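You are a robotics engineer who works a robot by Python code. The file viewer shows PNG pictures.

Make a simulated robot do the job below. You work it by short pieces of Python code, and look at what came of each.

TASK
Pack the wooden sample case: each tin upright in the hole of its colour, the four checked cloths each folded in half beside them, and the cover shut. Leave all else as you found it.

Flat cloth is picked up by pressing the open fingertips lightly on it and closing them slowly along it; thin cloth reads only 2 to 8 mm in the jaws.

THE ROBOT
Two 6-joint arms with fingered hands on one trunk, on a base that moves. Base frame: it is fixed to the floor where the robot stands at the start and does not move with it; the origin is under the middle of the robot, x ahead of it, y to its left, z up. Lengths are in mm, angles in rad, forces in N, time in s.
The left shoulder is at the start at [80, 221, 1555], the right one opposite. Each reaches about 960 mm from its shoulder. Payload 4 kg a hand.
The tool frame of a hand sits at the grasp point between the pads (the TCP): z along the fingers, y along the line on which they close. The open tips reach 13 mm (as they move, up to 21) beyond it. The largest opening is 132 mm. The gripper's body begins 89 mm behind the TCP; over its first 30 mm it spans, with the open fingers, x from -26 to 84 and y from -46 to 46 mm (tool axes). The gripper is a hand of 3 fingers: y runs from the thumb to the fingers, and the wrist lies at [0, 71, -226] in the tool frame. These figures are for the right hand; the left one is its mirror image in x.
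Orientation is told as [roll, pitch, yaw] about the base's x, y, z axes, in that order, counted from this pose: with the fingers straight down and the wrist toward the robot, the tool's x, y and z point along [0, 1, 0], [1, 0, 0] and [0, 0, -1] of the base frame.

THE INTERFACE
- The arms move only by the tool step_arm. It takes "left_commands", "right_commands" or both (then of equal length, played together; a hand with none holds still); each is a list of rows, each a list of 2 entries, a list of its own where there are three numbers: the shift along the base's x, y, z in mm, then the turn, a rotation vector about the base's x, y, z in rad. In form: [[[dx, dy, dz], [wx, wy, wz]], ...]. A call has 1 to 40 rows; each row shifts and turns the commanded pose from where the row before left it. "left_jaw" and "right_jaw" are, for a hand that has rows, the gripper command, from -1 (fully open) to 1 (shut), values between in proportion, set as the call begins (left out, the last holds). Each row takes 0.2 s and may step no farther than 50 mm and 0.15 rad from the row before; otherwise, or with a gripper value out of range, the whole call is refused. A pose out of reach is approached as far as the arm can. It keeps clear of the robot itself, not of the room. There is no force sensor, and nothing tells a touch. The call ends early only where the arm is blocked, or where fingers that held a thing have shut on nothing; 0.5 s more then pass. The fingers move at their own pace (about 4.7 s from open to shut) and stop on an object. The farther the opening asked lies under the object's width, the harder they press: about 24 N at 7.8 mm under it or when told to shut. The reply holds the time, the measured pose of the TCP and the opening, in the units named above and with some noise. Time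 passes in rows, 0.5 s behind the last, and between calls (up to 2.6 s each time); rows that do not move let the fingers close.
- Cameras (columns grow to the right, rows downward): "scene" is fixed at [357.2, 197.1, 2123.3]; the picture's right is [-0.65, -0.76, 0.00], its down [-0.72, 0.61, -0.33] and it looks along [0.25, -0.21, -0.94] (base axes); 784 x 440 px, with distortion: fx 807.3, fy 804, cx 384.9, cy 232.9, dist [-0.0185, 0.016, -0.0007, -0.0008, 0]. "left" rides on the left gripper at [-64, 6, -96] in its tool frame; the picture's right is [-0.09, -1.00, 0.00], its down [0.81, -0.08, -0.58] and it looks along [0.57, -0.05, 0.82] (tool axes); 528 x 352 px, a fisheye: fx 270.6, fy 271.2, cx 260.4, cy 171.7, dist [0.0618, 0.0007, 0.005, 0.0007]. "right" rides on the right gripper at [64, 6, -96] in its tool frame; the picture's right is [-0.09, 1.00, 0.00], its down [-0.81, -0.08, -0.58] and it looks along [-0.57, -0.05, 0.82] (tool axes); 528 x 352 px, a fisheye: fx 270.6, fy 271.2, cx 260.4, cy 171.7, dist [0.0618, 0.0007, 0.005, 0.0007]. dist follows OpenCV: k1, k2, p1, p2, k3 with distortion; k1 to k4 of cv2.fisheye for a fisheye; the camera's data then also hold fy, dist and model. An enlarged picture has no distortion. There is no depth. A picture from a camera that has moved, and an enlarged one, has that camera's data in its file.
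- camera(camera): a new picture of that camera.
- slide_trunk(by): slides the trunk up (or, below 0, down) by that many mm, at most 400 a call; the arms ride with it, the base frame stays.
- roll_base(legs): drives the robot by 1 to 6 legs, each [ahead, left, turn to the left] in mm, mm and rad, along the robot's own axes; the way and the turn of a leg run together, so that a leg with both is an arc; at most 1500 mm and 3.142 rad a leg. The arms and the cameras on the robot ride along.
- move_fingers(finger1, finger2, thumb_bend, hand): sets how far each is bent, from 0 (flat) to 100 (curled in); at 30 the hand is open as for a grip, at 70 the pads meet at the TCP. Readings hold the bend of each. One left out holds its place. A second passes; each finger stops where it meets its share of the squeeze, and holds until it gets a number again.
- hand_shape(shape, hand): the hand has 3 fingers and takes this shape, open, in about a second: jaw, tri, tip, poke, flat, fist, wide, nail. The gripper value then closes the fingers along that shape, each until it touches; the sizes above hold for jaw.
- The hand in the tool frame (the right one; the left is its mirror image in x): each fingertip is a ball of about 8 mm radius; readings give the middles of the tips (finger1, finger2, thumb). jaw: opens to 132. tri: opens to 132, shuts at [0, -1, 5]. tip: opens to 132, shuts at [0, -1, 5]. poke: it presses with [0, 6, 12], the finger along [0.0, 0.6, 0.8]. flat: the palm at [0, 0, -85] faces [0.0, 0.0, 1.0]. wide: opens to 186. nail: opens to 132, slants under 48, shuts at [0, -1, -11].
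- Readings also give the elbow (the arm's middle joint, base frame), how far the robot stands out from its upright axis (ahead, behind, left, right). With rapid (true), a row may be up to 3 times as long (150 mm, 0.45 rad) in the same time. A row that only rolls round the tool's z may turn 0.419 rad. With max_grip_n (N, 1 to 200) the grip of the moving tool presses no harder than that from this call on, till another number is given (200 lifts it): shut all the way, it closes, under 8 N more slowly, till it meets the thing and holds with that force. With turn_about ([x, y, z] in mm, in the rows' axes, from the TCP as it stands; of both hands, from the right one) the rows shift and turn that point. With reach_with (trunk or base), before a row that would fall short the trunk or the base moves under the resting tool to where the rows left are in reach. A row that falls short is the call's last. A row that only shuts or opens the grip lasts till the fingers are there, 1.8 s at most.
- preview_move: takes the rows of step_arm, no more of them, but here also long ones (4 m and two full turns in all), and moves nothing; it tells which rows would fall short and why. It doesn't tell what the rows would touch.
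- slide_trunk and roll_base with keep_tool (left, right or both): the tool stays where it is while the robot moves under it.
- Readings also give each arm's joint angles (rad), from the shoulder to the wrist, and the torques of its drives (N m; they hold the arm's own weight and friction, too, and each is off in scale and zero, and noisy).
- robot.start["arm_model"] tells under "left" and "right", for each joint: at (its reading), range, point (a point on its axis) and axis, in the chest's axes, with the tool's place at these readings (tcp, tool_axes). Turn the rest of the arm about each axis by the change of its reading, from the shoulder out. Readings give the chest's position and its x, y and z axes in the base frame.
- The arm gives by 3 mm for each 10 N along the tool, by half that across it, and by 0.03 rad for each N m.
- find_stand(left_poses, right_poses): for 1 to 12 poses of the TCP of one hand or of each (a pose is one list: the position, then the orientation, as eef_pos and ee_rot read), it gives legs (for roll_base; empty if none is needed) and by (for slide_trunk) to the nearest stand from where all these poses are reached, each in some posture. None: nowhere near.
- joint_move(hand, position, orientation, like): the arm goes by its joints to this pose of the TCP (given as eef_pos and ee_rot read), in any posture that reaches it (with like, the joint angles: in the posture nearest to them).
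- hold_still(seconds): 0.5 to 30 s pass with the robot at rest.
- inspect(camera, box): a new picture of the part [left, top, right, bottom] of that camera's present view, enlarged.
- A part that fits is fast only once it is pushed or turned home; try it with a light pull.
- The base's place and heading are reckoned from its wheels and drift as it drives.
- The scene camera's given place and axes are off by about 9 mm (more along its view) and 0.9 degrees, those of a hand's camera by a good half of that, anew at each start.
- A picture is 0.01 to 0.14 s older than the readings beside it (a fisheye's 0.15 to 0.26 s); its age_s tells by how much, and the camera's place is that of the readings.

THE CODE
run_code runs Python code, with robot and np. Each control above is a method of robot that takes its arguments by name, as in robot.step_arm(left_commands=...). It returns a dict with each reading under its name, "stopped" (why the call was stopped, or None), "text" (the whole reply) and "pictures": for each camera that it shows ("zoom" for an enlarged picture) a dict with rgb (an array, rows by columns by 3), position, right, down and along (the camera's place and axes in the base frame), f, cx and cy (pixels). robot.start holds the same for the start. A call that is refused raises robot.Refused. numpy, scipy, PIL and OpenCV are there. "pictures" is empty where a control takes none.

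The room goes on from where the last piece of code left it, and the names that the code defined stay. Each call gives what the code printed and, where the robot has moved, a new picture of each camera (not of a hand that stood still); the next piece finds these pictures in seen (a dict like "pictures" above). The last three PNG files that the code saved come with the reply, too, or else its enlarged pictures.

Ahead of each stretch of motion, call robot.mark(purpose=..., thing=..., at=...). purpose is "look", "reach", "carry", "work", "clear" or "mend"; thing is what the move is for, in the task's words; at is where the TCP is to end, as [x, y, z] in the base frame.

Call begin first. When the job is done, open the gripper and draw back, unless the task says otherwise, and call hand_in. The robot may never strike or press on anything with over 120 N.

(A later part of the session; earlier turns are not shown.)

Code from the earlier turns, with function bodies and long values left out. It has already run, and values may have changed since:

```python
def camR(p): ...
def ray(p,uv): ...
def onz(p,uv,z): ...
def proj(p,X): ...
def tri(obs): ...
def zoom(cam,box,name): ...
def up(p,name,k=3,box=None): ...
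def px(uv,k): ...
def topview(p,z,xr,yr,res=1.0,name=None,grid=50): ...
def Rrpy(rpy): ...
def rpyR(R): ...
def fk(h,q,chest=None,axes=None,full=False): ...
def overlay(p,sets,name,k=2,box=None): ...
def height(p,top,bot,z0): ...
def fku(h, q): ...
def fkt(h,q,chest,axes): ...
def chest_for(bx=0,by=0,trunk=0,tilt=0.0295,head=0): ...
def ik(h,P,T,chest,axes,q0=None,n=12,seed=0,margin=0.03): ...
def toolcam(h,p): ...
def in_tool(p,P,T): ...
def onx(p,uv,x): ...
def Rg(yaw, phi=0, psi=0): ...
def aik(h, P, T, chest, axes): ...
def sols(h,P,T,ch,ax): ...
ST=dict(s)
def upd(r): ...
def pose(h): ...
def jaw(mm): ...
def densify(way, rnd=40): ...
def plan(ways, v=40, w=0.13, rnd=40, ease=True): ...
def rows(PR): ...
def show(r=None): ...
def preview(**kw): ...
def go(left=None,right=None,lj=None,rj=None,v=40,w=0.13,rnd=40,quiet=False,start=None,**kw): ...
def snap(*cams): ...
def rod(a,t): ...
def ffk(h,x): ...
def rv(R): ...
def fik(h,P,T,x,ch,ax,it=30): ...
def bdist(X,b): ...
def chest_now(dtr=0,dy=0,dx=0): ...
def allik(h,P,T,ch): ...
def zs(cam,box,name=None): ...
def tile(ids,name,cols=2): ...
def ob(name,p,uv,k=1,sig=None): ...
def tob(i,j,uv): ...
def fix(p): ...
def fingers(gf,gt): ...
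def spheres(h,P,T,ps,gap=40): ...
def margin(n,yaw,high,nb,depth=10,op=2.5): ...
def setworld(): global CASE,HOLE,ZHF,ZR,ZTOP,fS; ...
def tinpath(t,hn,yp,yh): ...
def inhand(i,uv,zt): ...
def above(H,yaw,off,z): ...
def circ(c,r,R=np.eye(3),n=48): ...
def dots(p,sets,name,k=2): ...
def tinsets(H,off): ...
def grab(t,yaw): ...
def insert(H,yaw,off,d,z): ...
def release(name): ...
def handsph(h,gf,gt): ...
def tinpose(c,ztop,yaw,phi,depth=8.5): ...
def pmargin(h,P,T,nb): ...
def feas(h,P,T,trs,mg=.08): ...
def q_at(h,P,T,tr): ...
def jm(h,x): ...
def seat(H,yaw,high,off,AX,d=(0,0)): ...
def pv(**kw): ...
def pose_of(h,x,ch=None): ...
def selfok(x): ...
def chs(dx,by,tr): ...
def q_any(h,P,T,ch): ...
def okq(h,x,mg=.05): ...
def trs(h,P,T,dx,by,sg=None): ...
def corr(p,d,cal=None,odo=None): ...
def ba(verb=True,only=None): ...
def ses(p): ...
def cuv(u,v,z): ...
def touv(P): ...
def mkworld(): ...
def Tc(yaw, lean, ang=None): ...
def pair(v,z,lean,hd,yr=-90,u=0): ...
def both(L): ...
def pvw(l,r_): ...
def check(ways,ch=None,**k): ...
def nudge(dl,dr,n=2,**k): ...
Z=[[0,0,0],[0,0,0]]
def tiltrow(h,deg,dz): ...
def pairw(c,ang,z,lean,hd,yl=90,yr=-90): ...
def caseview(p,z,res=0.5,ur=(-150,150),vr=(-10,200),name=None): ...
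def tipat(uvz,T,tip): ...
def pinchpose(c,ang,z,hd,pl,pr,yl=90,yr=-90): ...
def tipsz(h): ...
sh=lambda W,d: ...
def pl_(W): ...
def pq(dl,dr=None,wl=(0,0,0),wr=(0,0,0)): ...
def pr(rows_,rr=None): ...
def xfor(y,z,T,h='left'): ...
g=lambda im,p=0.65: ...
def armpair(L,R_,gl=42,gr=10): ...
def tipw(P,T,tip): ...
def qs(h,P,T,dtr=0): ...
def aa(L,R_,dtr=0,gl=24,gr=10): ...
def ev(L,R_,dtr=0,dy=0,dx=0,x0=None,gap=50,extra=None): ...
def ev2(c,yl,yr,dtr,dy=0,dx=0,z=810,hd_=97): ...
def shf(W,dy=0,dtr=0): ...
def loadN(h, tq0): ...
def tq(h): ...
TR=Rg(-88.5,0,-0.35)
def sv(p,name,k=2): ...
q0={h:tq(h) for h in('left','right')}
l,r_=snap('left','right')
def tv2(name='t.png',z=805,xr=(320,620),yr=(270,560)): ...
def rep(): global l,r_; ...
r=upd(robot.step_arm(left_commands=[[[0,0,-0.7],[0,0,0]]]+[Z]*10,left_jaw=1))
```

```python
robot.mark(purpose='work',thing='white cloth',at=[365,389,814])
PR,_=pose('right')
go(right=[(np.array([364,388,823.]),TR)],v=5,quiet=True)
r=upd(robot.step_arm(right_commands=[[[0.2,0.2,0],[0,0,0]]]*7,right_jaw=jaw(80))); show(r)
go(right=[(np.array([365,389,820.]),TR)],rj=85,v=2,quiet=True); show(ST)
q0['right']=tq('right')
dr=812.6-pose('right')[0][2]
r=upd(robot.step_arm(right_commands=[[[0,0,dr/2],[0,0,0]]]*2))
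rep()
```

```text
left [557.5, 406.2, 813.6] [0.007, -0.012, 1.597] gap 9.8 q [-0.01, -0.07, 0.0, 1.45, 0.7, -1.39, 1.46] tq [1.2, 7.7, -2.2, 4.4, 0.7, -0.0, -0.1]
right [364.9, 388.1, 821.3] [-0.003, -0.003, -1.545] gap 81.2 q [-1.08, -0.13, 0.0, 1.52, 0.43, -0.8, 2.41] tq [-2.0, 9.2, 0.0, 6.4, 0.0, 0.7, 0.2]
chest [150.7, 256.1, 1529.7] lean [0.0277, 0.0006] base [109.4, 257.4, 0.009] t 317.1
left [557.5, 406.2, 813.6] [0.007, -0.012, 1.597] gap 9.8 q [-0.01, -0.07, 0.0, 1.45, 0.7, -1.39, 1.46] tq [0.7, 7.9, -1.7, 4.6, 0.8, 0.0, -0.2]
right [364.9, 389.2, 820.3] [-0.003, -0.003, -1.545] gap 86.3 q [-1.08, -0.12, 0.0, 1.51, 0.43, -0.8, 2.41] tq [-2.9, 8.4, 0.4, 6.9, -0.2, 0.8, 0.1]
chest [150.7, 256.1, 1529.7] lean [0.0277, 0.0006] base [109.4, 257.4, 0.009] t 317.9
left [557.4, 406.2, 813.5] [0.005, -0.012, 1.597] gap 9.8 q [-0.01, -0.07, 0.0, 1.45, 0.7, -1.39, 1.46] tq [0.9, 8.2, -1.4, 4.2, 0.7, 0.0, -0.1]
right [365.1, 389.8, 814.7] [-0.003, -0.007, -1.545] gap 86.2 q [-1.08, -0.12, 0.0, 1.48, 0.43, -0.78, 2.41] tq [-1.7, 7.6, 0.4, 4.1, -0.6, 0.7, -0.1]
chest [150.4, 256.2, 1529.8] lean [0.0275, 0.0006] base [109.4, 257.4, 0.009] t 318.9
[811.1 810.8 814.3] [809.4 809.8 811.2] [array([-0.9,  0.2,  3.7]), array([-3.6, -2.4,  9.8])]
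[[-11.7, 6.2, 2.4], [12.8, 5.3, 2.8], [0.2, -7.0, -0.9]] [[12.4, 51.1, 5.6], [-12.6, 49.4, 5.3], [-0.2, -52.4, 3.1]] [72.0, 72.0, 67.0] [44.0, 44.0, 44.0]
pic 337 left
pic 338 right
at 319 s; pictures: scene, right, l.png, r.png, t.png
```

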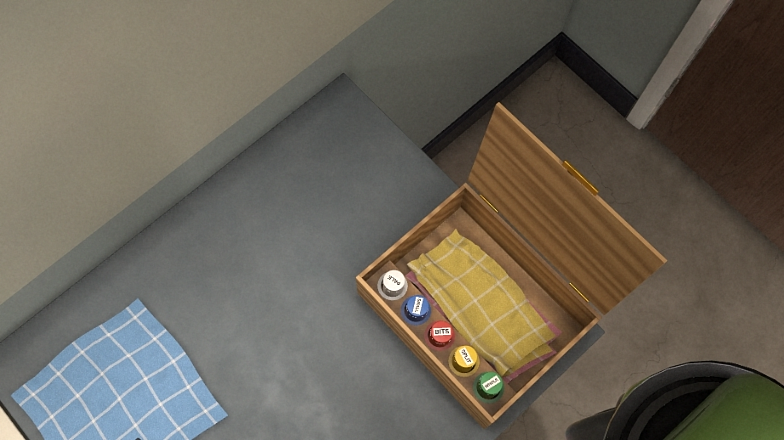

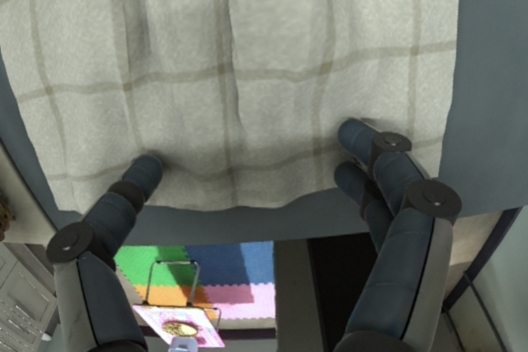

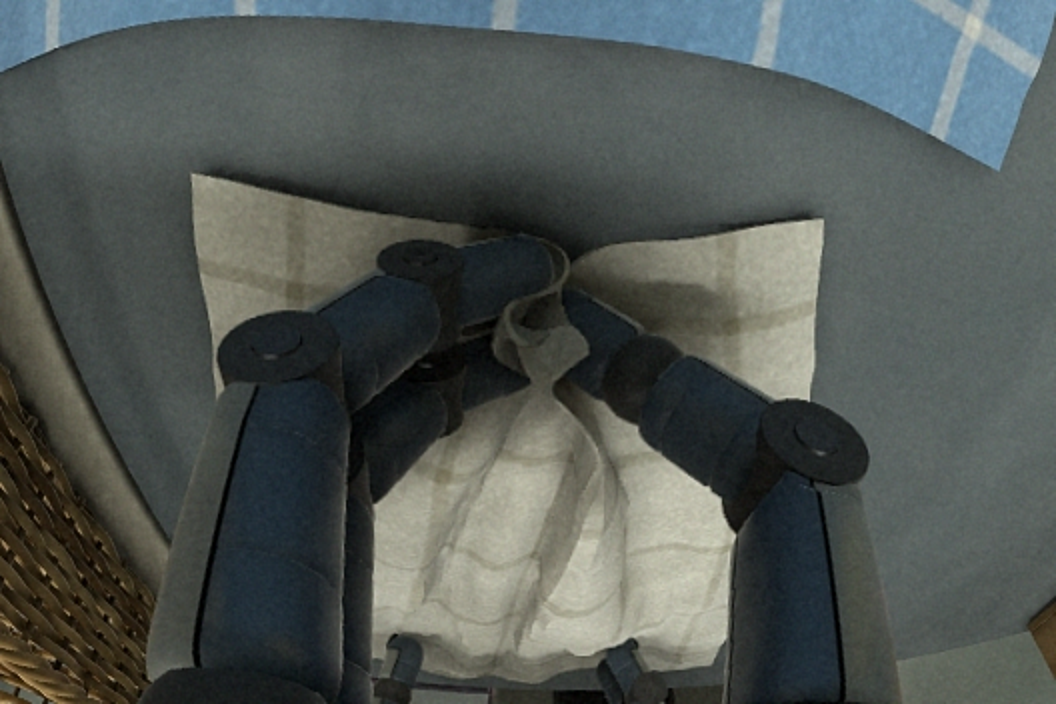

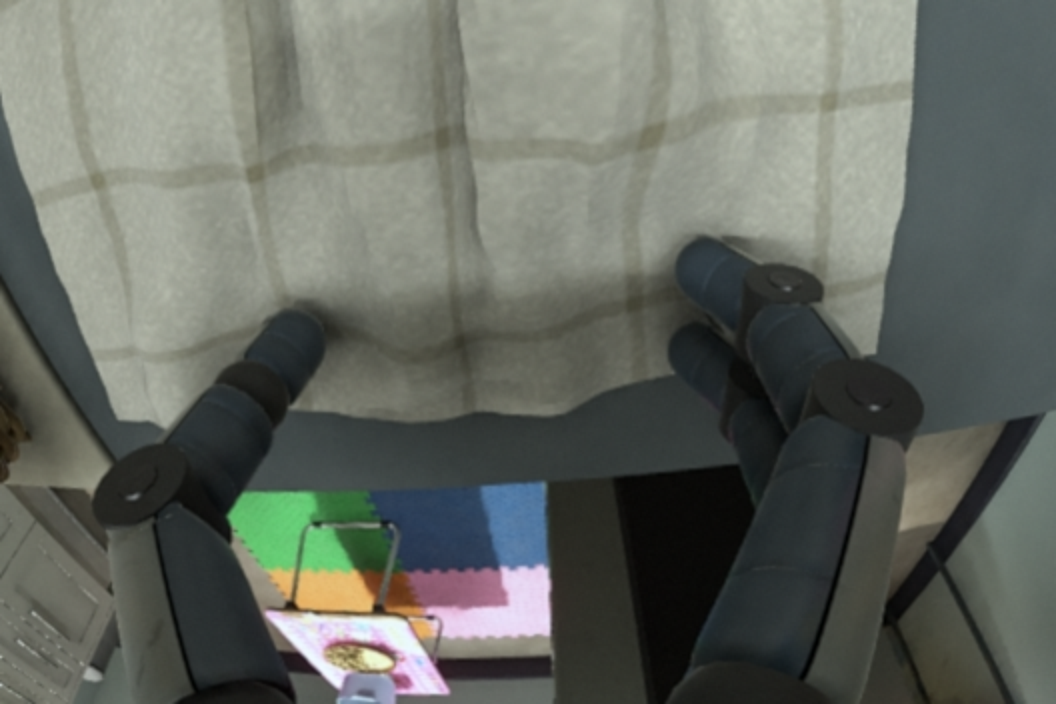

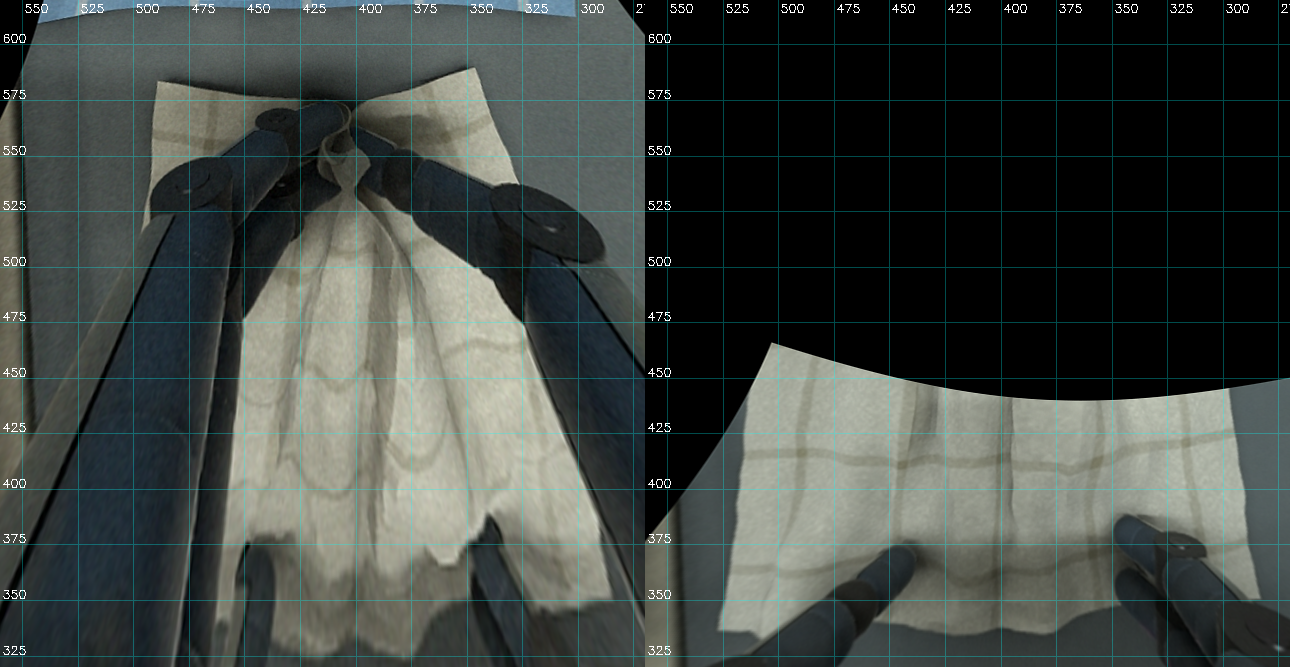

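```python
r=upd(robot.step_arm(right_commands=[[[0,0,-0.02],[0,0,0]]]*16,right_jaw=1))
rep()
zr=zs('right',[190,90,350,250],'r2.png')
```

```text
left [557.5, 406.0, 813.5] [0.007, -0.012, 1.597] gap 9.8 q [-0.01, -0.07, 0.0, 1.45, 0.7, -1.39, 1.46] tq [0.7, 8.0, -1.2, 4.0, 0.8, 0.1, -0.2]
right [365.3, 388.7, 813.7] [-0.003, -0.01, -1.543] gap 12.0 q [-1.08, -0.11, 0.0, 1.48, 0.43, -0.78, 2.41] tq [-2.4, 8.6, 0.3, 6.8, 0.2, 1.0, 0.2]
chest [150.6, 255.7, 1529.7] lean [0.0277, 0.0003] base [109.4, 257.4, 0.009] t 326.8
[811.1 810.9 814.3] [809.7 810.2 821. ] [array([-1. ,  0.8,  4.5]), array([-0.7, -0.5,  0.9])]
[[-11.7, 6.2, 2.4], [12.8, 5.3, 2.8], [0.2, -7.0, -0.9]] [[12.0, 23.7, 4.2], [-11.8, 25.9, 3.8], [0.0, 17.3, -7.1]] [72.0, 72.0, 67.0] [61.0, 59.0, 73.0]
pic 339 left
pic 340 right
zoom 341 right [190, 90, 350, 250] (528, 528, 3) 847.0
at 327 s; pictures: scene, right, r.png, t.png, r2.png
```

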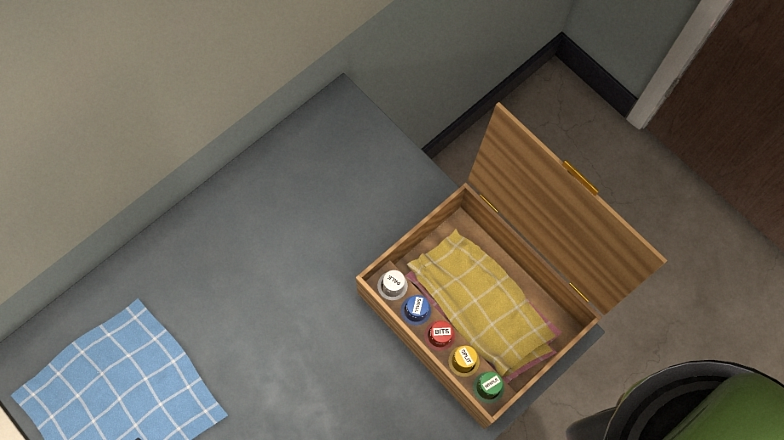

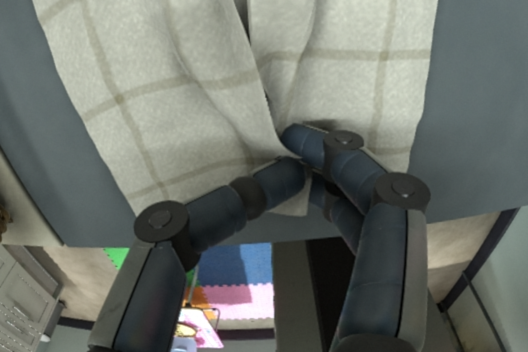

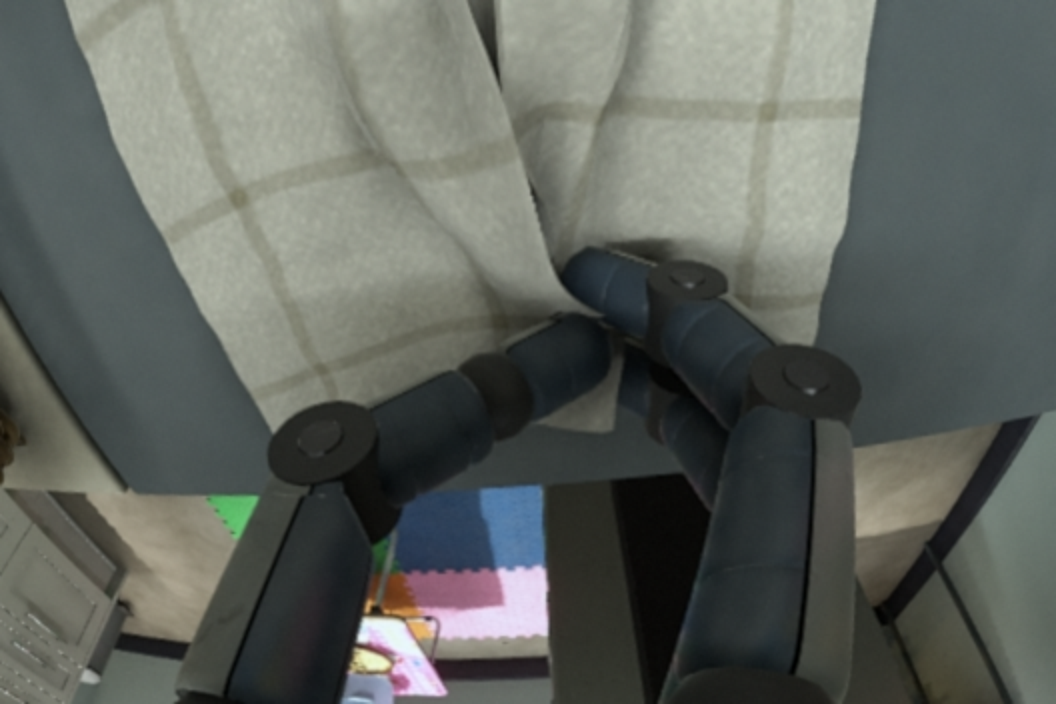

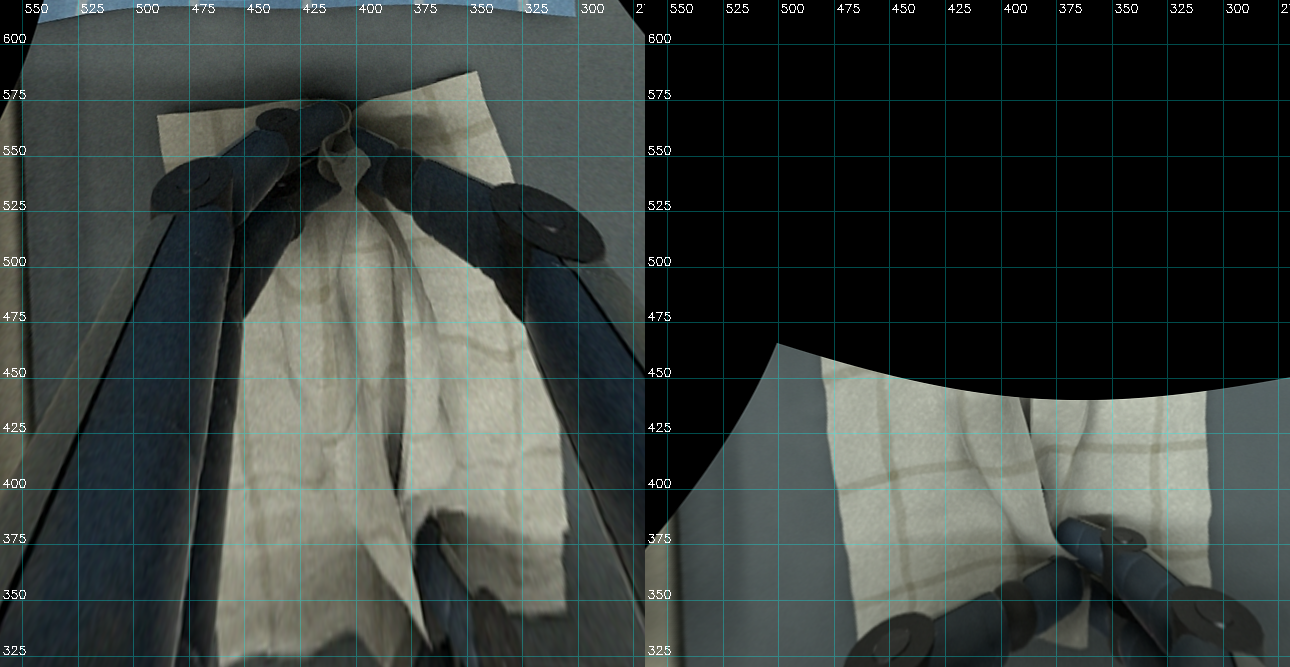

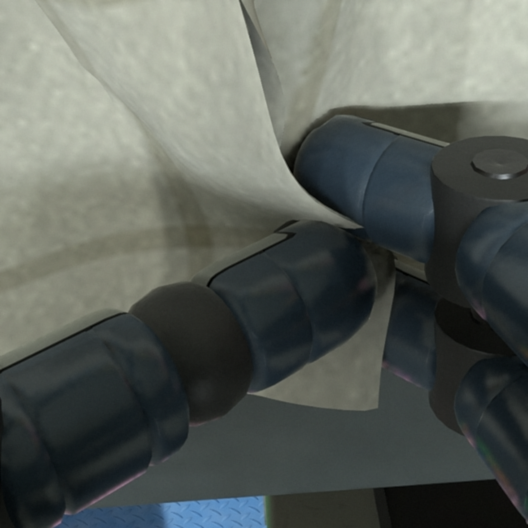

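```python
robot.mark(purpose='mend',thing='white cloth',at=[365,389,814])
r=upd(robot.move_fingers(finger1=40,finger2=40,thumb_bend=34,hand='right'))
rep()
```

```text
left [557.3, 404.7, 813.7] [0.005, -0.014, 1.595] gap 9.6 q [-0.01, -0.07, 0.0, 1.45, 0.7, -1.39, 1.46] tq [0.3, 8.3, -1.4, 4.7, 1.0, 0.1, -0.1]
right [365.7, 386.7, 818.7] [-0.002, -0.004, -1.545] gap 60.1 q [-1.08, -0.12, 0.0, 1.5, 0.43, -0.79, 2.41] tq [-4.4, 8.7, 0.7, 3.8, 0.6, 1.7, 0.1]
chest [149.7, 253.5, 1529.8] lean [0.0271, -0.0011] base [109.4, 257.2, 0.009] t 328.2
[811.3 809.9 814.5] [812.2 814.4 811.1] [array([-0.5,  1.6,  2.3]), array([  0.1, -10.1,  15.3])]
[[-11.7, 6.2, 2.4], [12.4, 4.7, 3.9], [0.2, -7.0, -0.9]] [[11.4, 57.4, 6.7], [-11.6, 57.6, 4.6], [-0.1, -17.1, 7.5]] [72.0, 72.0, 67.0] [40.0, 40.0, 69.0]
pic 342 left
pic 343 right
at 328 s; pictures: scene, right, l.png, r.png, t.png
```

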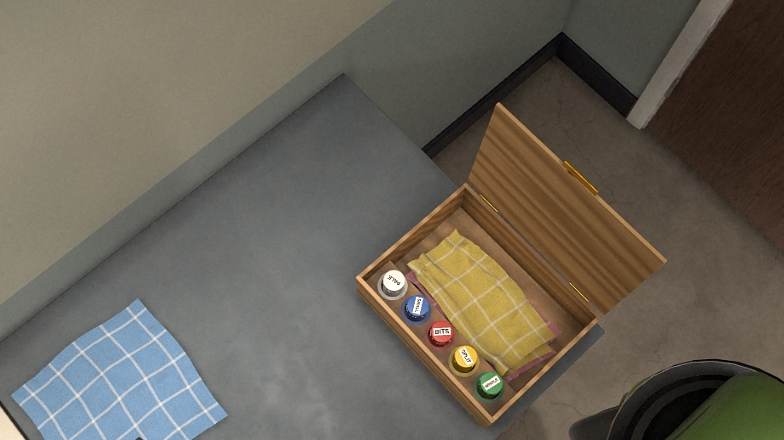

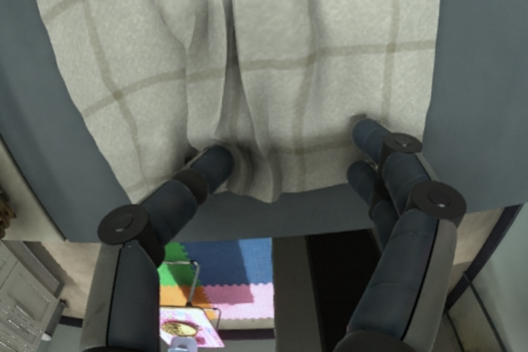

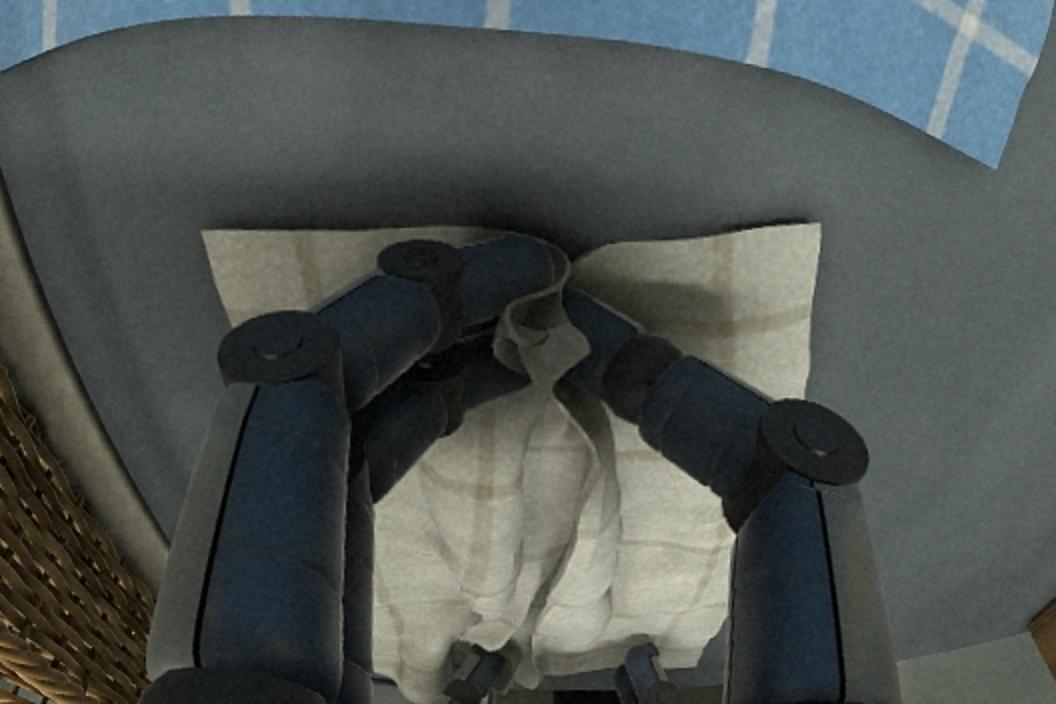

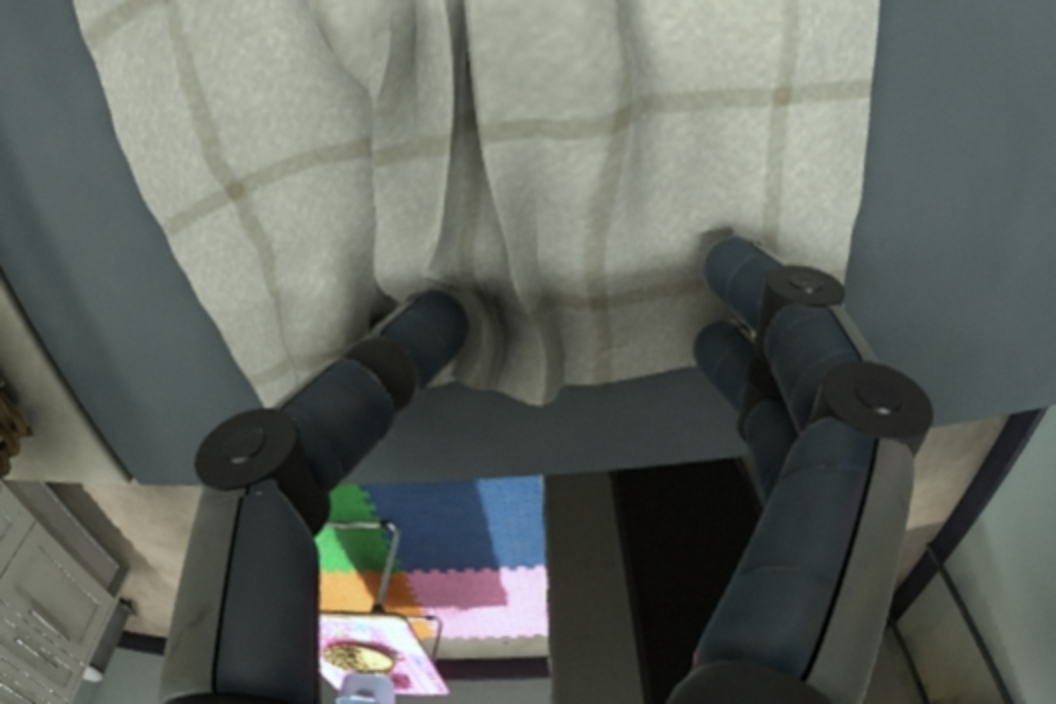

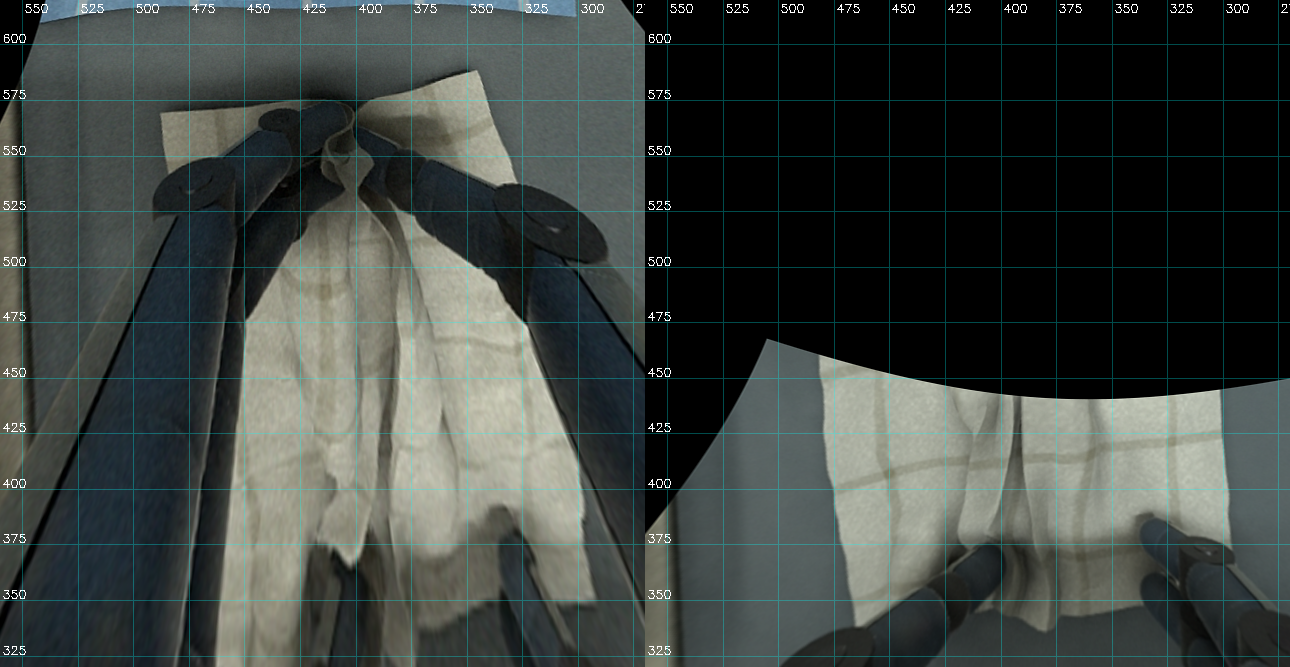

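```python
r=upd(robot.move_fingers(finger1=40,finger2=40,thumb_bend=68,hand='right')); show(r); print(ST['right_fingertips'])
go(right=[(np.array([366,392,832.]),TR)],v=6)
rep()
```

```text
left [557.6, 406.3, 813.4] [0.007, -0.012, 1.597] gap 9.5 q [-0.01, -0.07, 0.0, 1.45, 0.7, -1.39, 1.46] tq [1.3, 7.6, -1.4, 4.6, 0.7, -0.0, -0.2]
right [365.8, 391.8, 815.5] [-0.002, 0.0, -1.545] gap 57.7 q [-1.08, -0.12, 0.0, 1.48, 0.44, -0.78, 2.4] tq [-1.8, 4.4, 0.7, 4.3, -0.5, -0.1, 0.2]
chest [150.5, 256.4, 1529.6] lean [0.0276, 0.0006] base [109.4, 257.5, 0.009] t 329.2
[[11.4, 57.4, 6.7], [-11.6, 57.6, 4.6], [0.0, -15.1, 4.5]]
left [557.6, 406.1, 813.5] [0.007, -0.012, 1.595] gap 9.5 q [-0.02, -0.07, 0.0, 1.45, 0.7, -1.39, 1.46] tq [0.8, 7.3, -1.4, 4.1, 0.9, -0.1, -0.1]
right [365.3, 389.3, 829.0] [0.002, -0.01, -1.543] gap 56.2 q [-1.09, -0.13, 0.0, 1.54, 0.4, -0.82, 2.44] tq [-2.9, 9.0, -0.0, 7.9, -0.1, 0.8, 0.2]
chest [150.9, 256.3, 1529.6] lean [0.0279, 0.0007] base [109.4, 257.3, 0.009] t 330.6
 err right [-0.7 -2.7 -3. ] [-0.004, -0.002, 0.002] rows 4
left [557.6, 406.1, 813.5] [0.007, -0.012, 1.595] gap 9.5 q [-0.02, -0.07, 0.0, 1.45, 0.7, -1.39, 1.46] tq [0.8, 7.3, -1.4, 4.1, 0.9, -0.1, -0.1]
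right [365.3, 389.3, 829.0] [0.002, -0.01, -1.543] gap 56.2 q [-1.09, -0.13, 0.0, 1.54, 0.4, -0.82, 2.44] tq [-2.9, 9.0, -0.0, 7.9, -0.1, 0.8, 0.2]
chest [150.9, 256.3, 1529.6] lean [0.0279, 0.0007] base [109.4, 257.3, 0.009] t 330.6
[811.2 809.7 814.3] [822.9 825.  825.1] [array([0.4, 0.5, 3.1]), array([ 0.4,  0.7, -3.2])]
[[-12.5, 4.8, 2.3], [12.4, 4.7, 3.9], [0.2, -7.0, -0.9]] [[11.4, 57.4, 6.7], [-11.6, 57.6, 4.6], [0.0, -13.6, 3.8]] [72.0, 72.0, 67.0] [40.0, 40.0, 68.0]
pic 344 left
pic 345 right
at 331 s; pictures: scene, right, l.png, r.png, t.png
```

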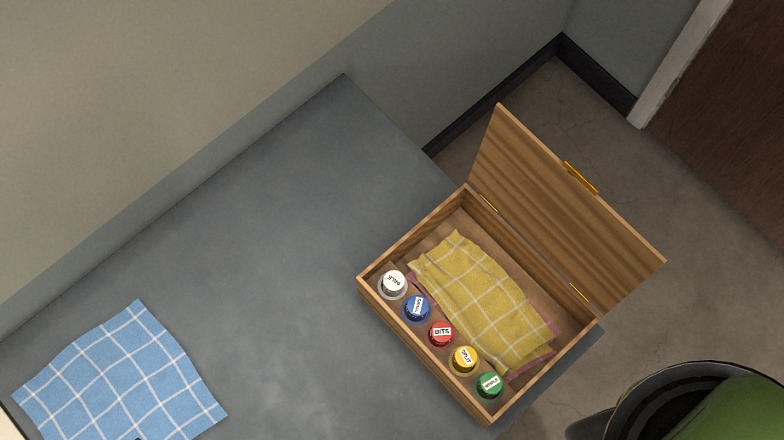

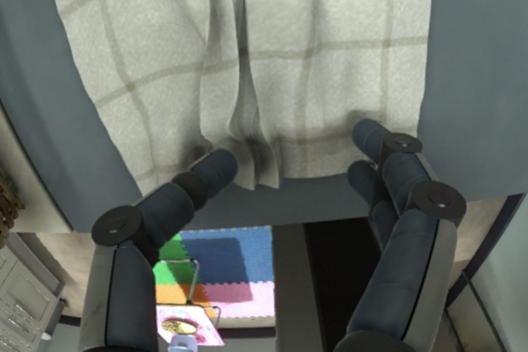

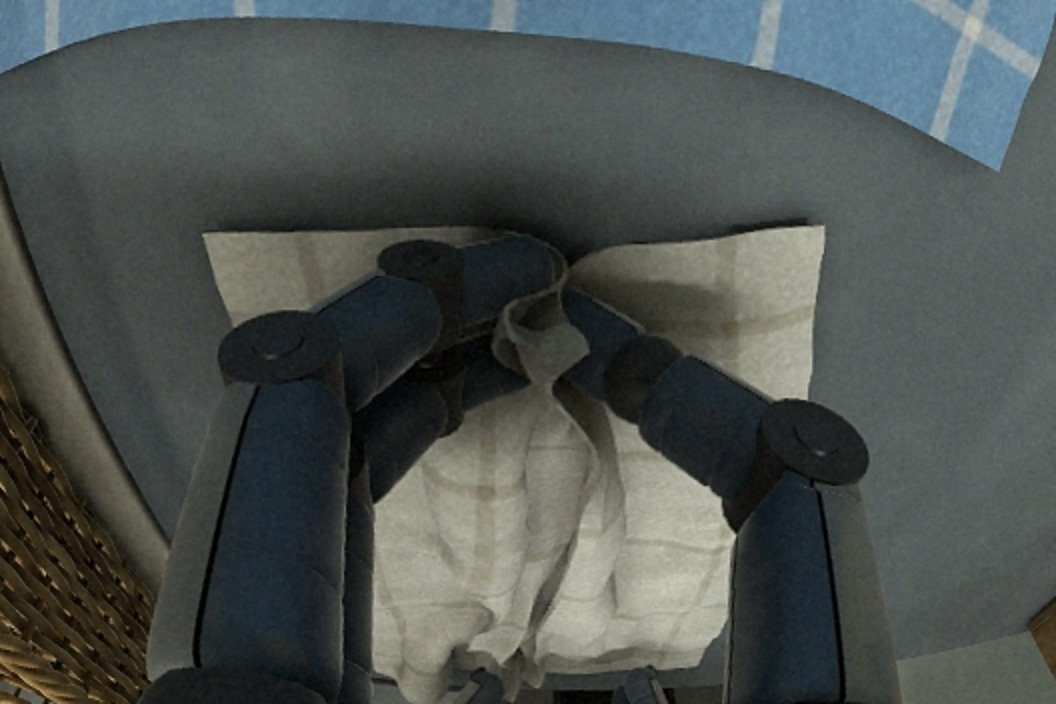

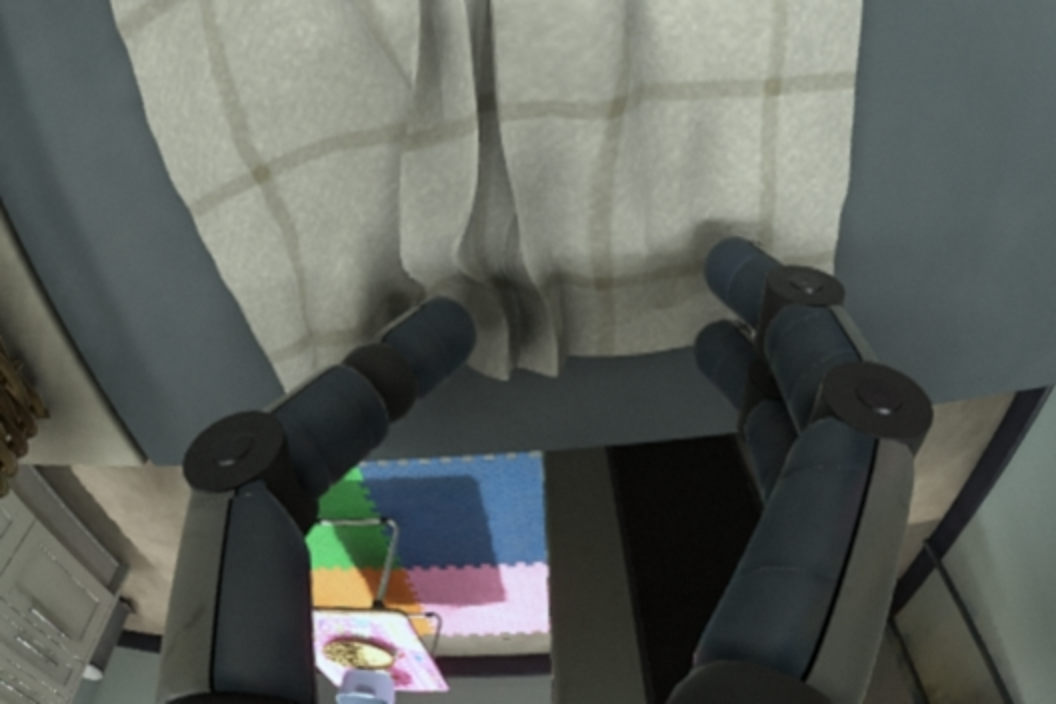

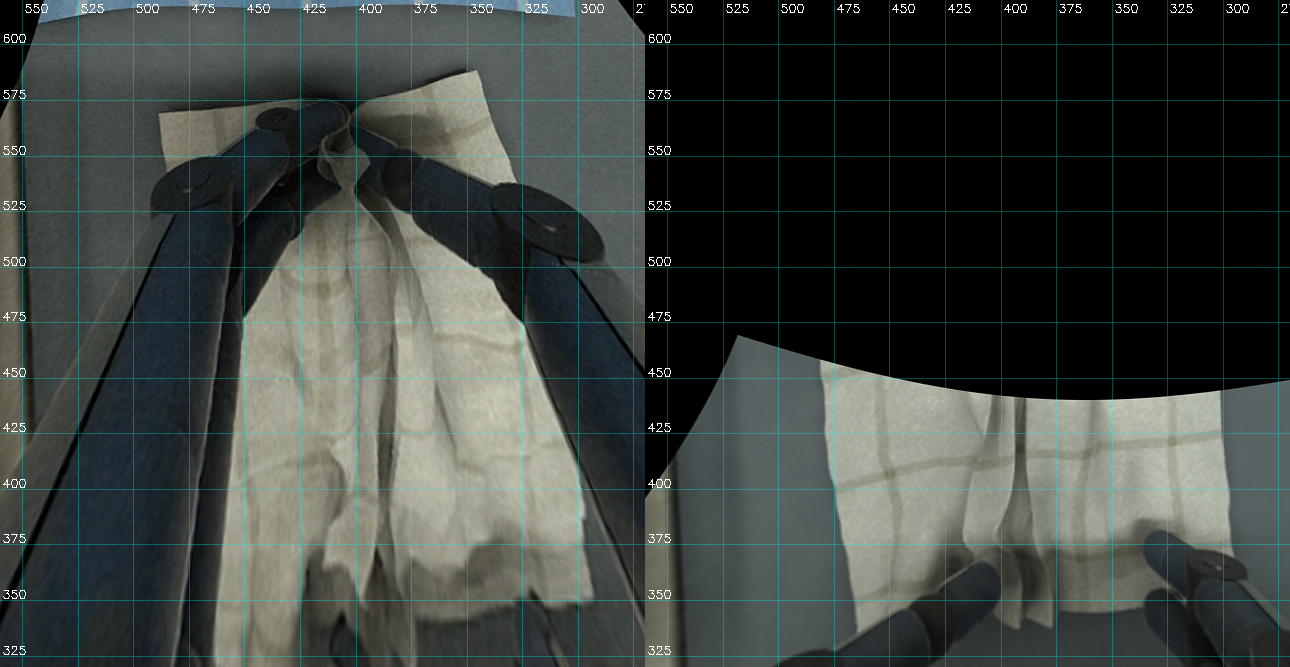

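```python
robot.mark(purpose='work',thing='white cloth',at=[365,393,814])
r=upd(robot.move_fingers(finger1=50,finger2=50,thumb_bend=69,hand='right')); print(ST['right_fingertips'])
go(right=[(np.array([365,392,821.]),TR)],v=5,quiet=True); show(ST)
q0['right']=tq('right')
dr=812.6-pose('right')[0][2]
r=upd(robot.step_arm(right_commands=[[[0,0,dr/2],[0,0,0]]]*2))
rep()
```

```text
[[11.8, 40.8, 5.0], [-12.0, 42.0, 6.4], [-0.4, -11.3, 3.6]]
left [557.6, 406.1, 813.4] [0.007, -0.012, 1.595] gap 9.5 q [-0.02, -0.07, 0.0, 1.45, 0.7, -1.39, 1.46] tq [0.8, 7.9, -1.5, 4.0, 0.9, -0.0, -0.2]
right [365.2, 391.9, 821.4] [0.002, -0.01, -1.543] gap 38.6 q [-1.09, -0.12, 0.0, 1.51, 0.41, -0.8, 2.43] tq [-2.0, 9.6, 0.7, 7.4, -0.0, 0.8, 0.0]
chest [150.9, 256.3, 1529.6] lean [0.0278, 0.0007] base [109.4, 257.4, 0.009] t 332.5
left [557.4, 405.9, 813.4] [0.007, -0.012, 1.595] gap 9.5 q [-0.02, -0.07, 0.0, 1.45, 0.7, -1.39, 1.46] tq [0.7, 8.2, -1.6, 4.0, 1.0, -0.0, -0.2]
right [364.9, 392.6, 815.0] [0.002, -0.009, -1.543] gap 37.8 q [-1.09, -0.11, 0.0, 1.48, 0.42, -0.78, 2.42] tq [-2.1, 7.9, 0.8, 5.3, -0.3, 0.6, 0.0]
chest [150.3, 256.0, 1529.8] lean [0.0275, 0.0005] base [109.4, 257.4, 0.009] t 333.2
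[811.1 809.6 814.2] [810.4 809.4 810.5] [array([-1.1,  1. ,  4.3]), array([-0.2, -0.9,  6.1])]
[[-12.5, 4.8, 2.3], [12.4, 4.7, 3.9], [0.2, -7.0, -0.9]] [[11.8, 40.8, 5.0], [-12.4, 43.4, 6.0], [-0.6, -9.6, 4.4]] [72.0, 72.0, 67.0] [50.0, 49.0, 69.0]
pic 346 left
pic 347 right
at 333 s; pictures: scene, right, l.png, r.png, t.png
```

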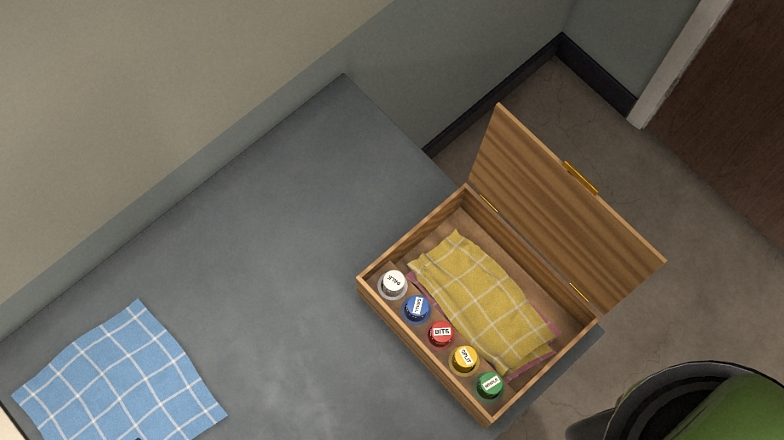

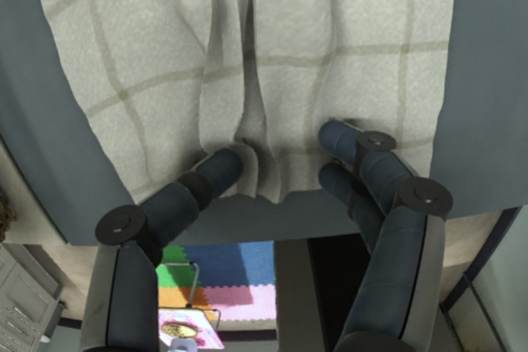

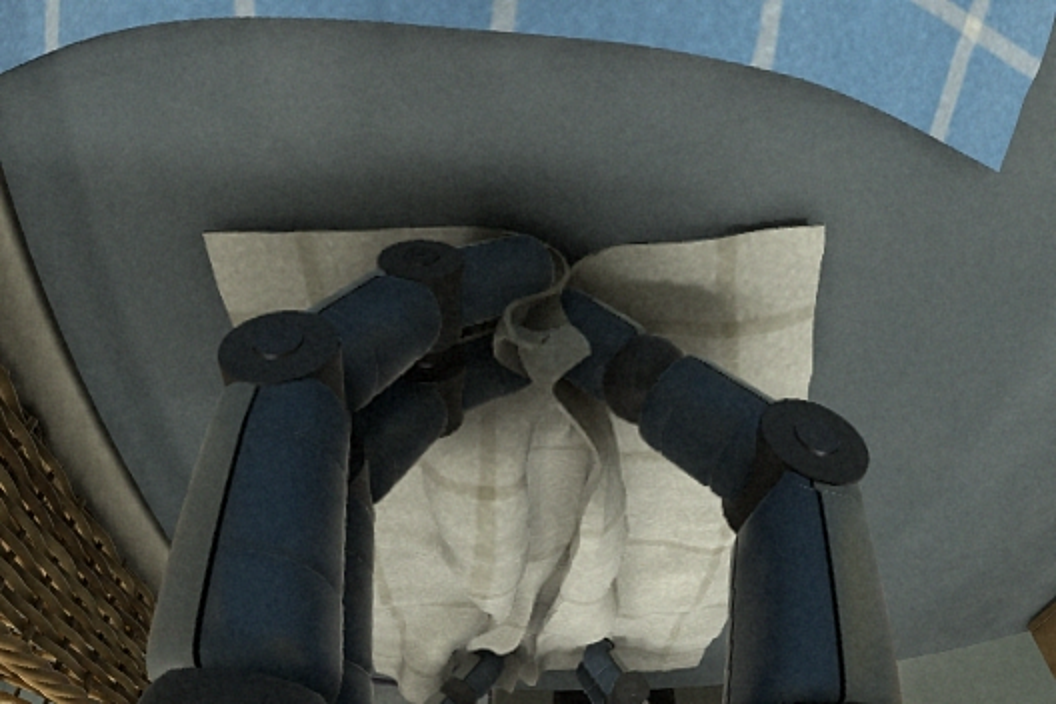

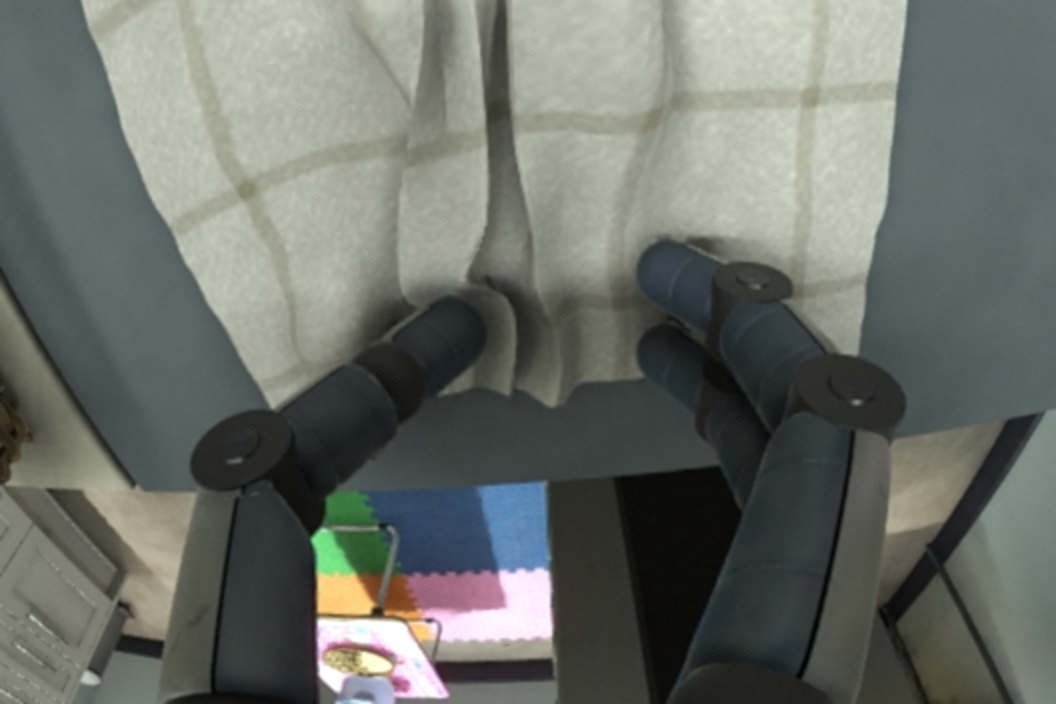

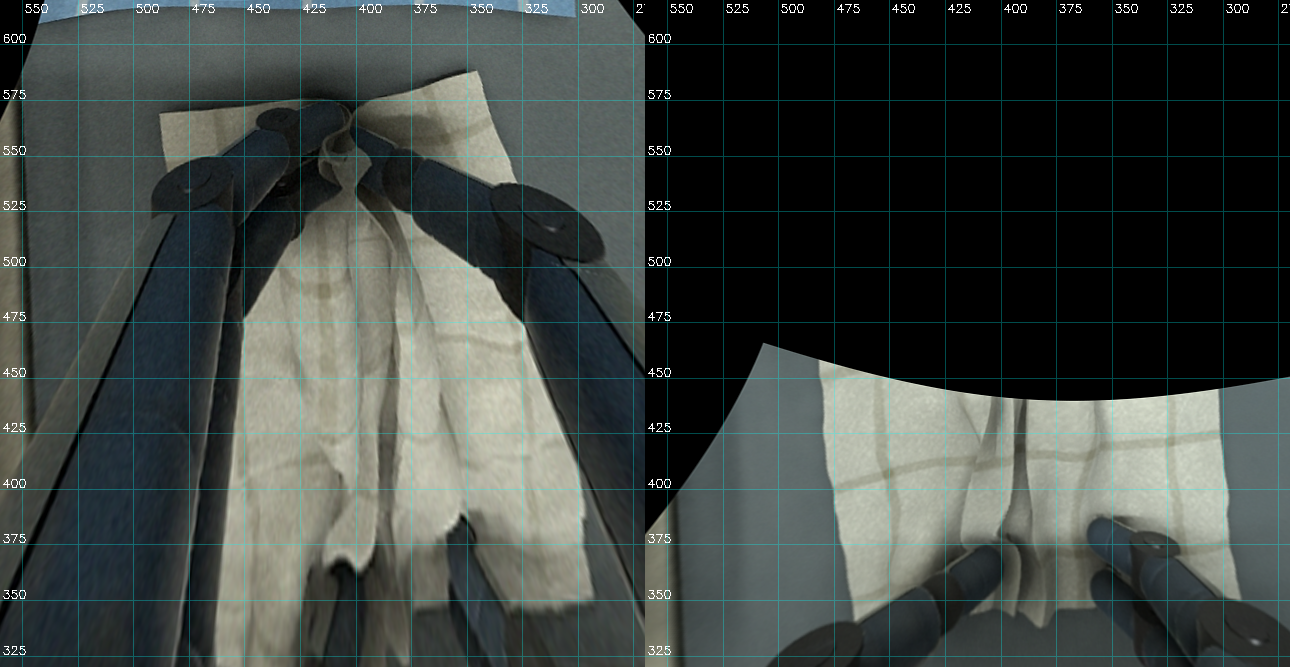

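```python
r=upd(robot.move_fingers(finger1=70,finger2=70,hand='right')); print(ST['right_fingertips'],ST['t'])
r=upd(robot.hold_still(seconds=1.2))
rep()
zr=zs('right',[190,90,350,250],'r2.png')
```

```text
[[12.8, 29.5, 9.0], [-11.6, 23.0, 8.1], [0.0, -11.0, 4.6]] 334.6
left [557.5, 405.0, 813.5] [0.005, -0.012, 1.595] gap 9.5 q [-0.01, -0.07, 0.0, 1.45, 0.7, -1.39, 1.46] tq [0.6, 8.1, -1.4, 4.8, 0.9, -0.0, -0.2]
right [365.6, 389.3, 817.1] [-0.004, -0.023, -1.543] gap 8.8 q [-1.09, -0.11, 0.0, 1.48, 0.41, -0.8, 2.43] tq [-3.3, 10.0, -0.4, 4.3, 0.5, 2.1, 0.0]
chest [150.1, 254.2, 1529.7] lean [0.0273, -0.0007] base [109.4, 257.4, 0.009] t 336.0
[811.2 809.7 814.3] [811.6 810.  812.2] [array([0.3, 0.6, 1.2]), array([ -0.9, -10.4,  16.3])]
[[-12.5, 4.8, 2.3], [12.4, 4.7, 3.9], [0.2, -7.0, -0.9]] [[12.2, 10.3, 5.7], [-11.6, 21.9, 7.7], [0.0, -11.0, 4.6]] [72.0, 72.0, 67.0] [69.0, 61.0, 69.0]
pic 348 left
pic 349 right
zoom 350 right [190, 90, 350, 250] (528, 528, 3) 847.0
at 336 s; pictures: scene, right, r.png, t.png, r2.png
```

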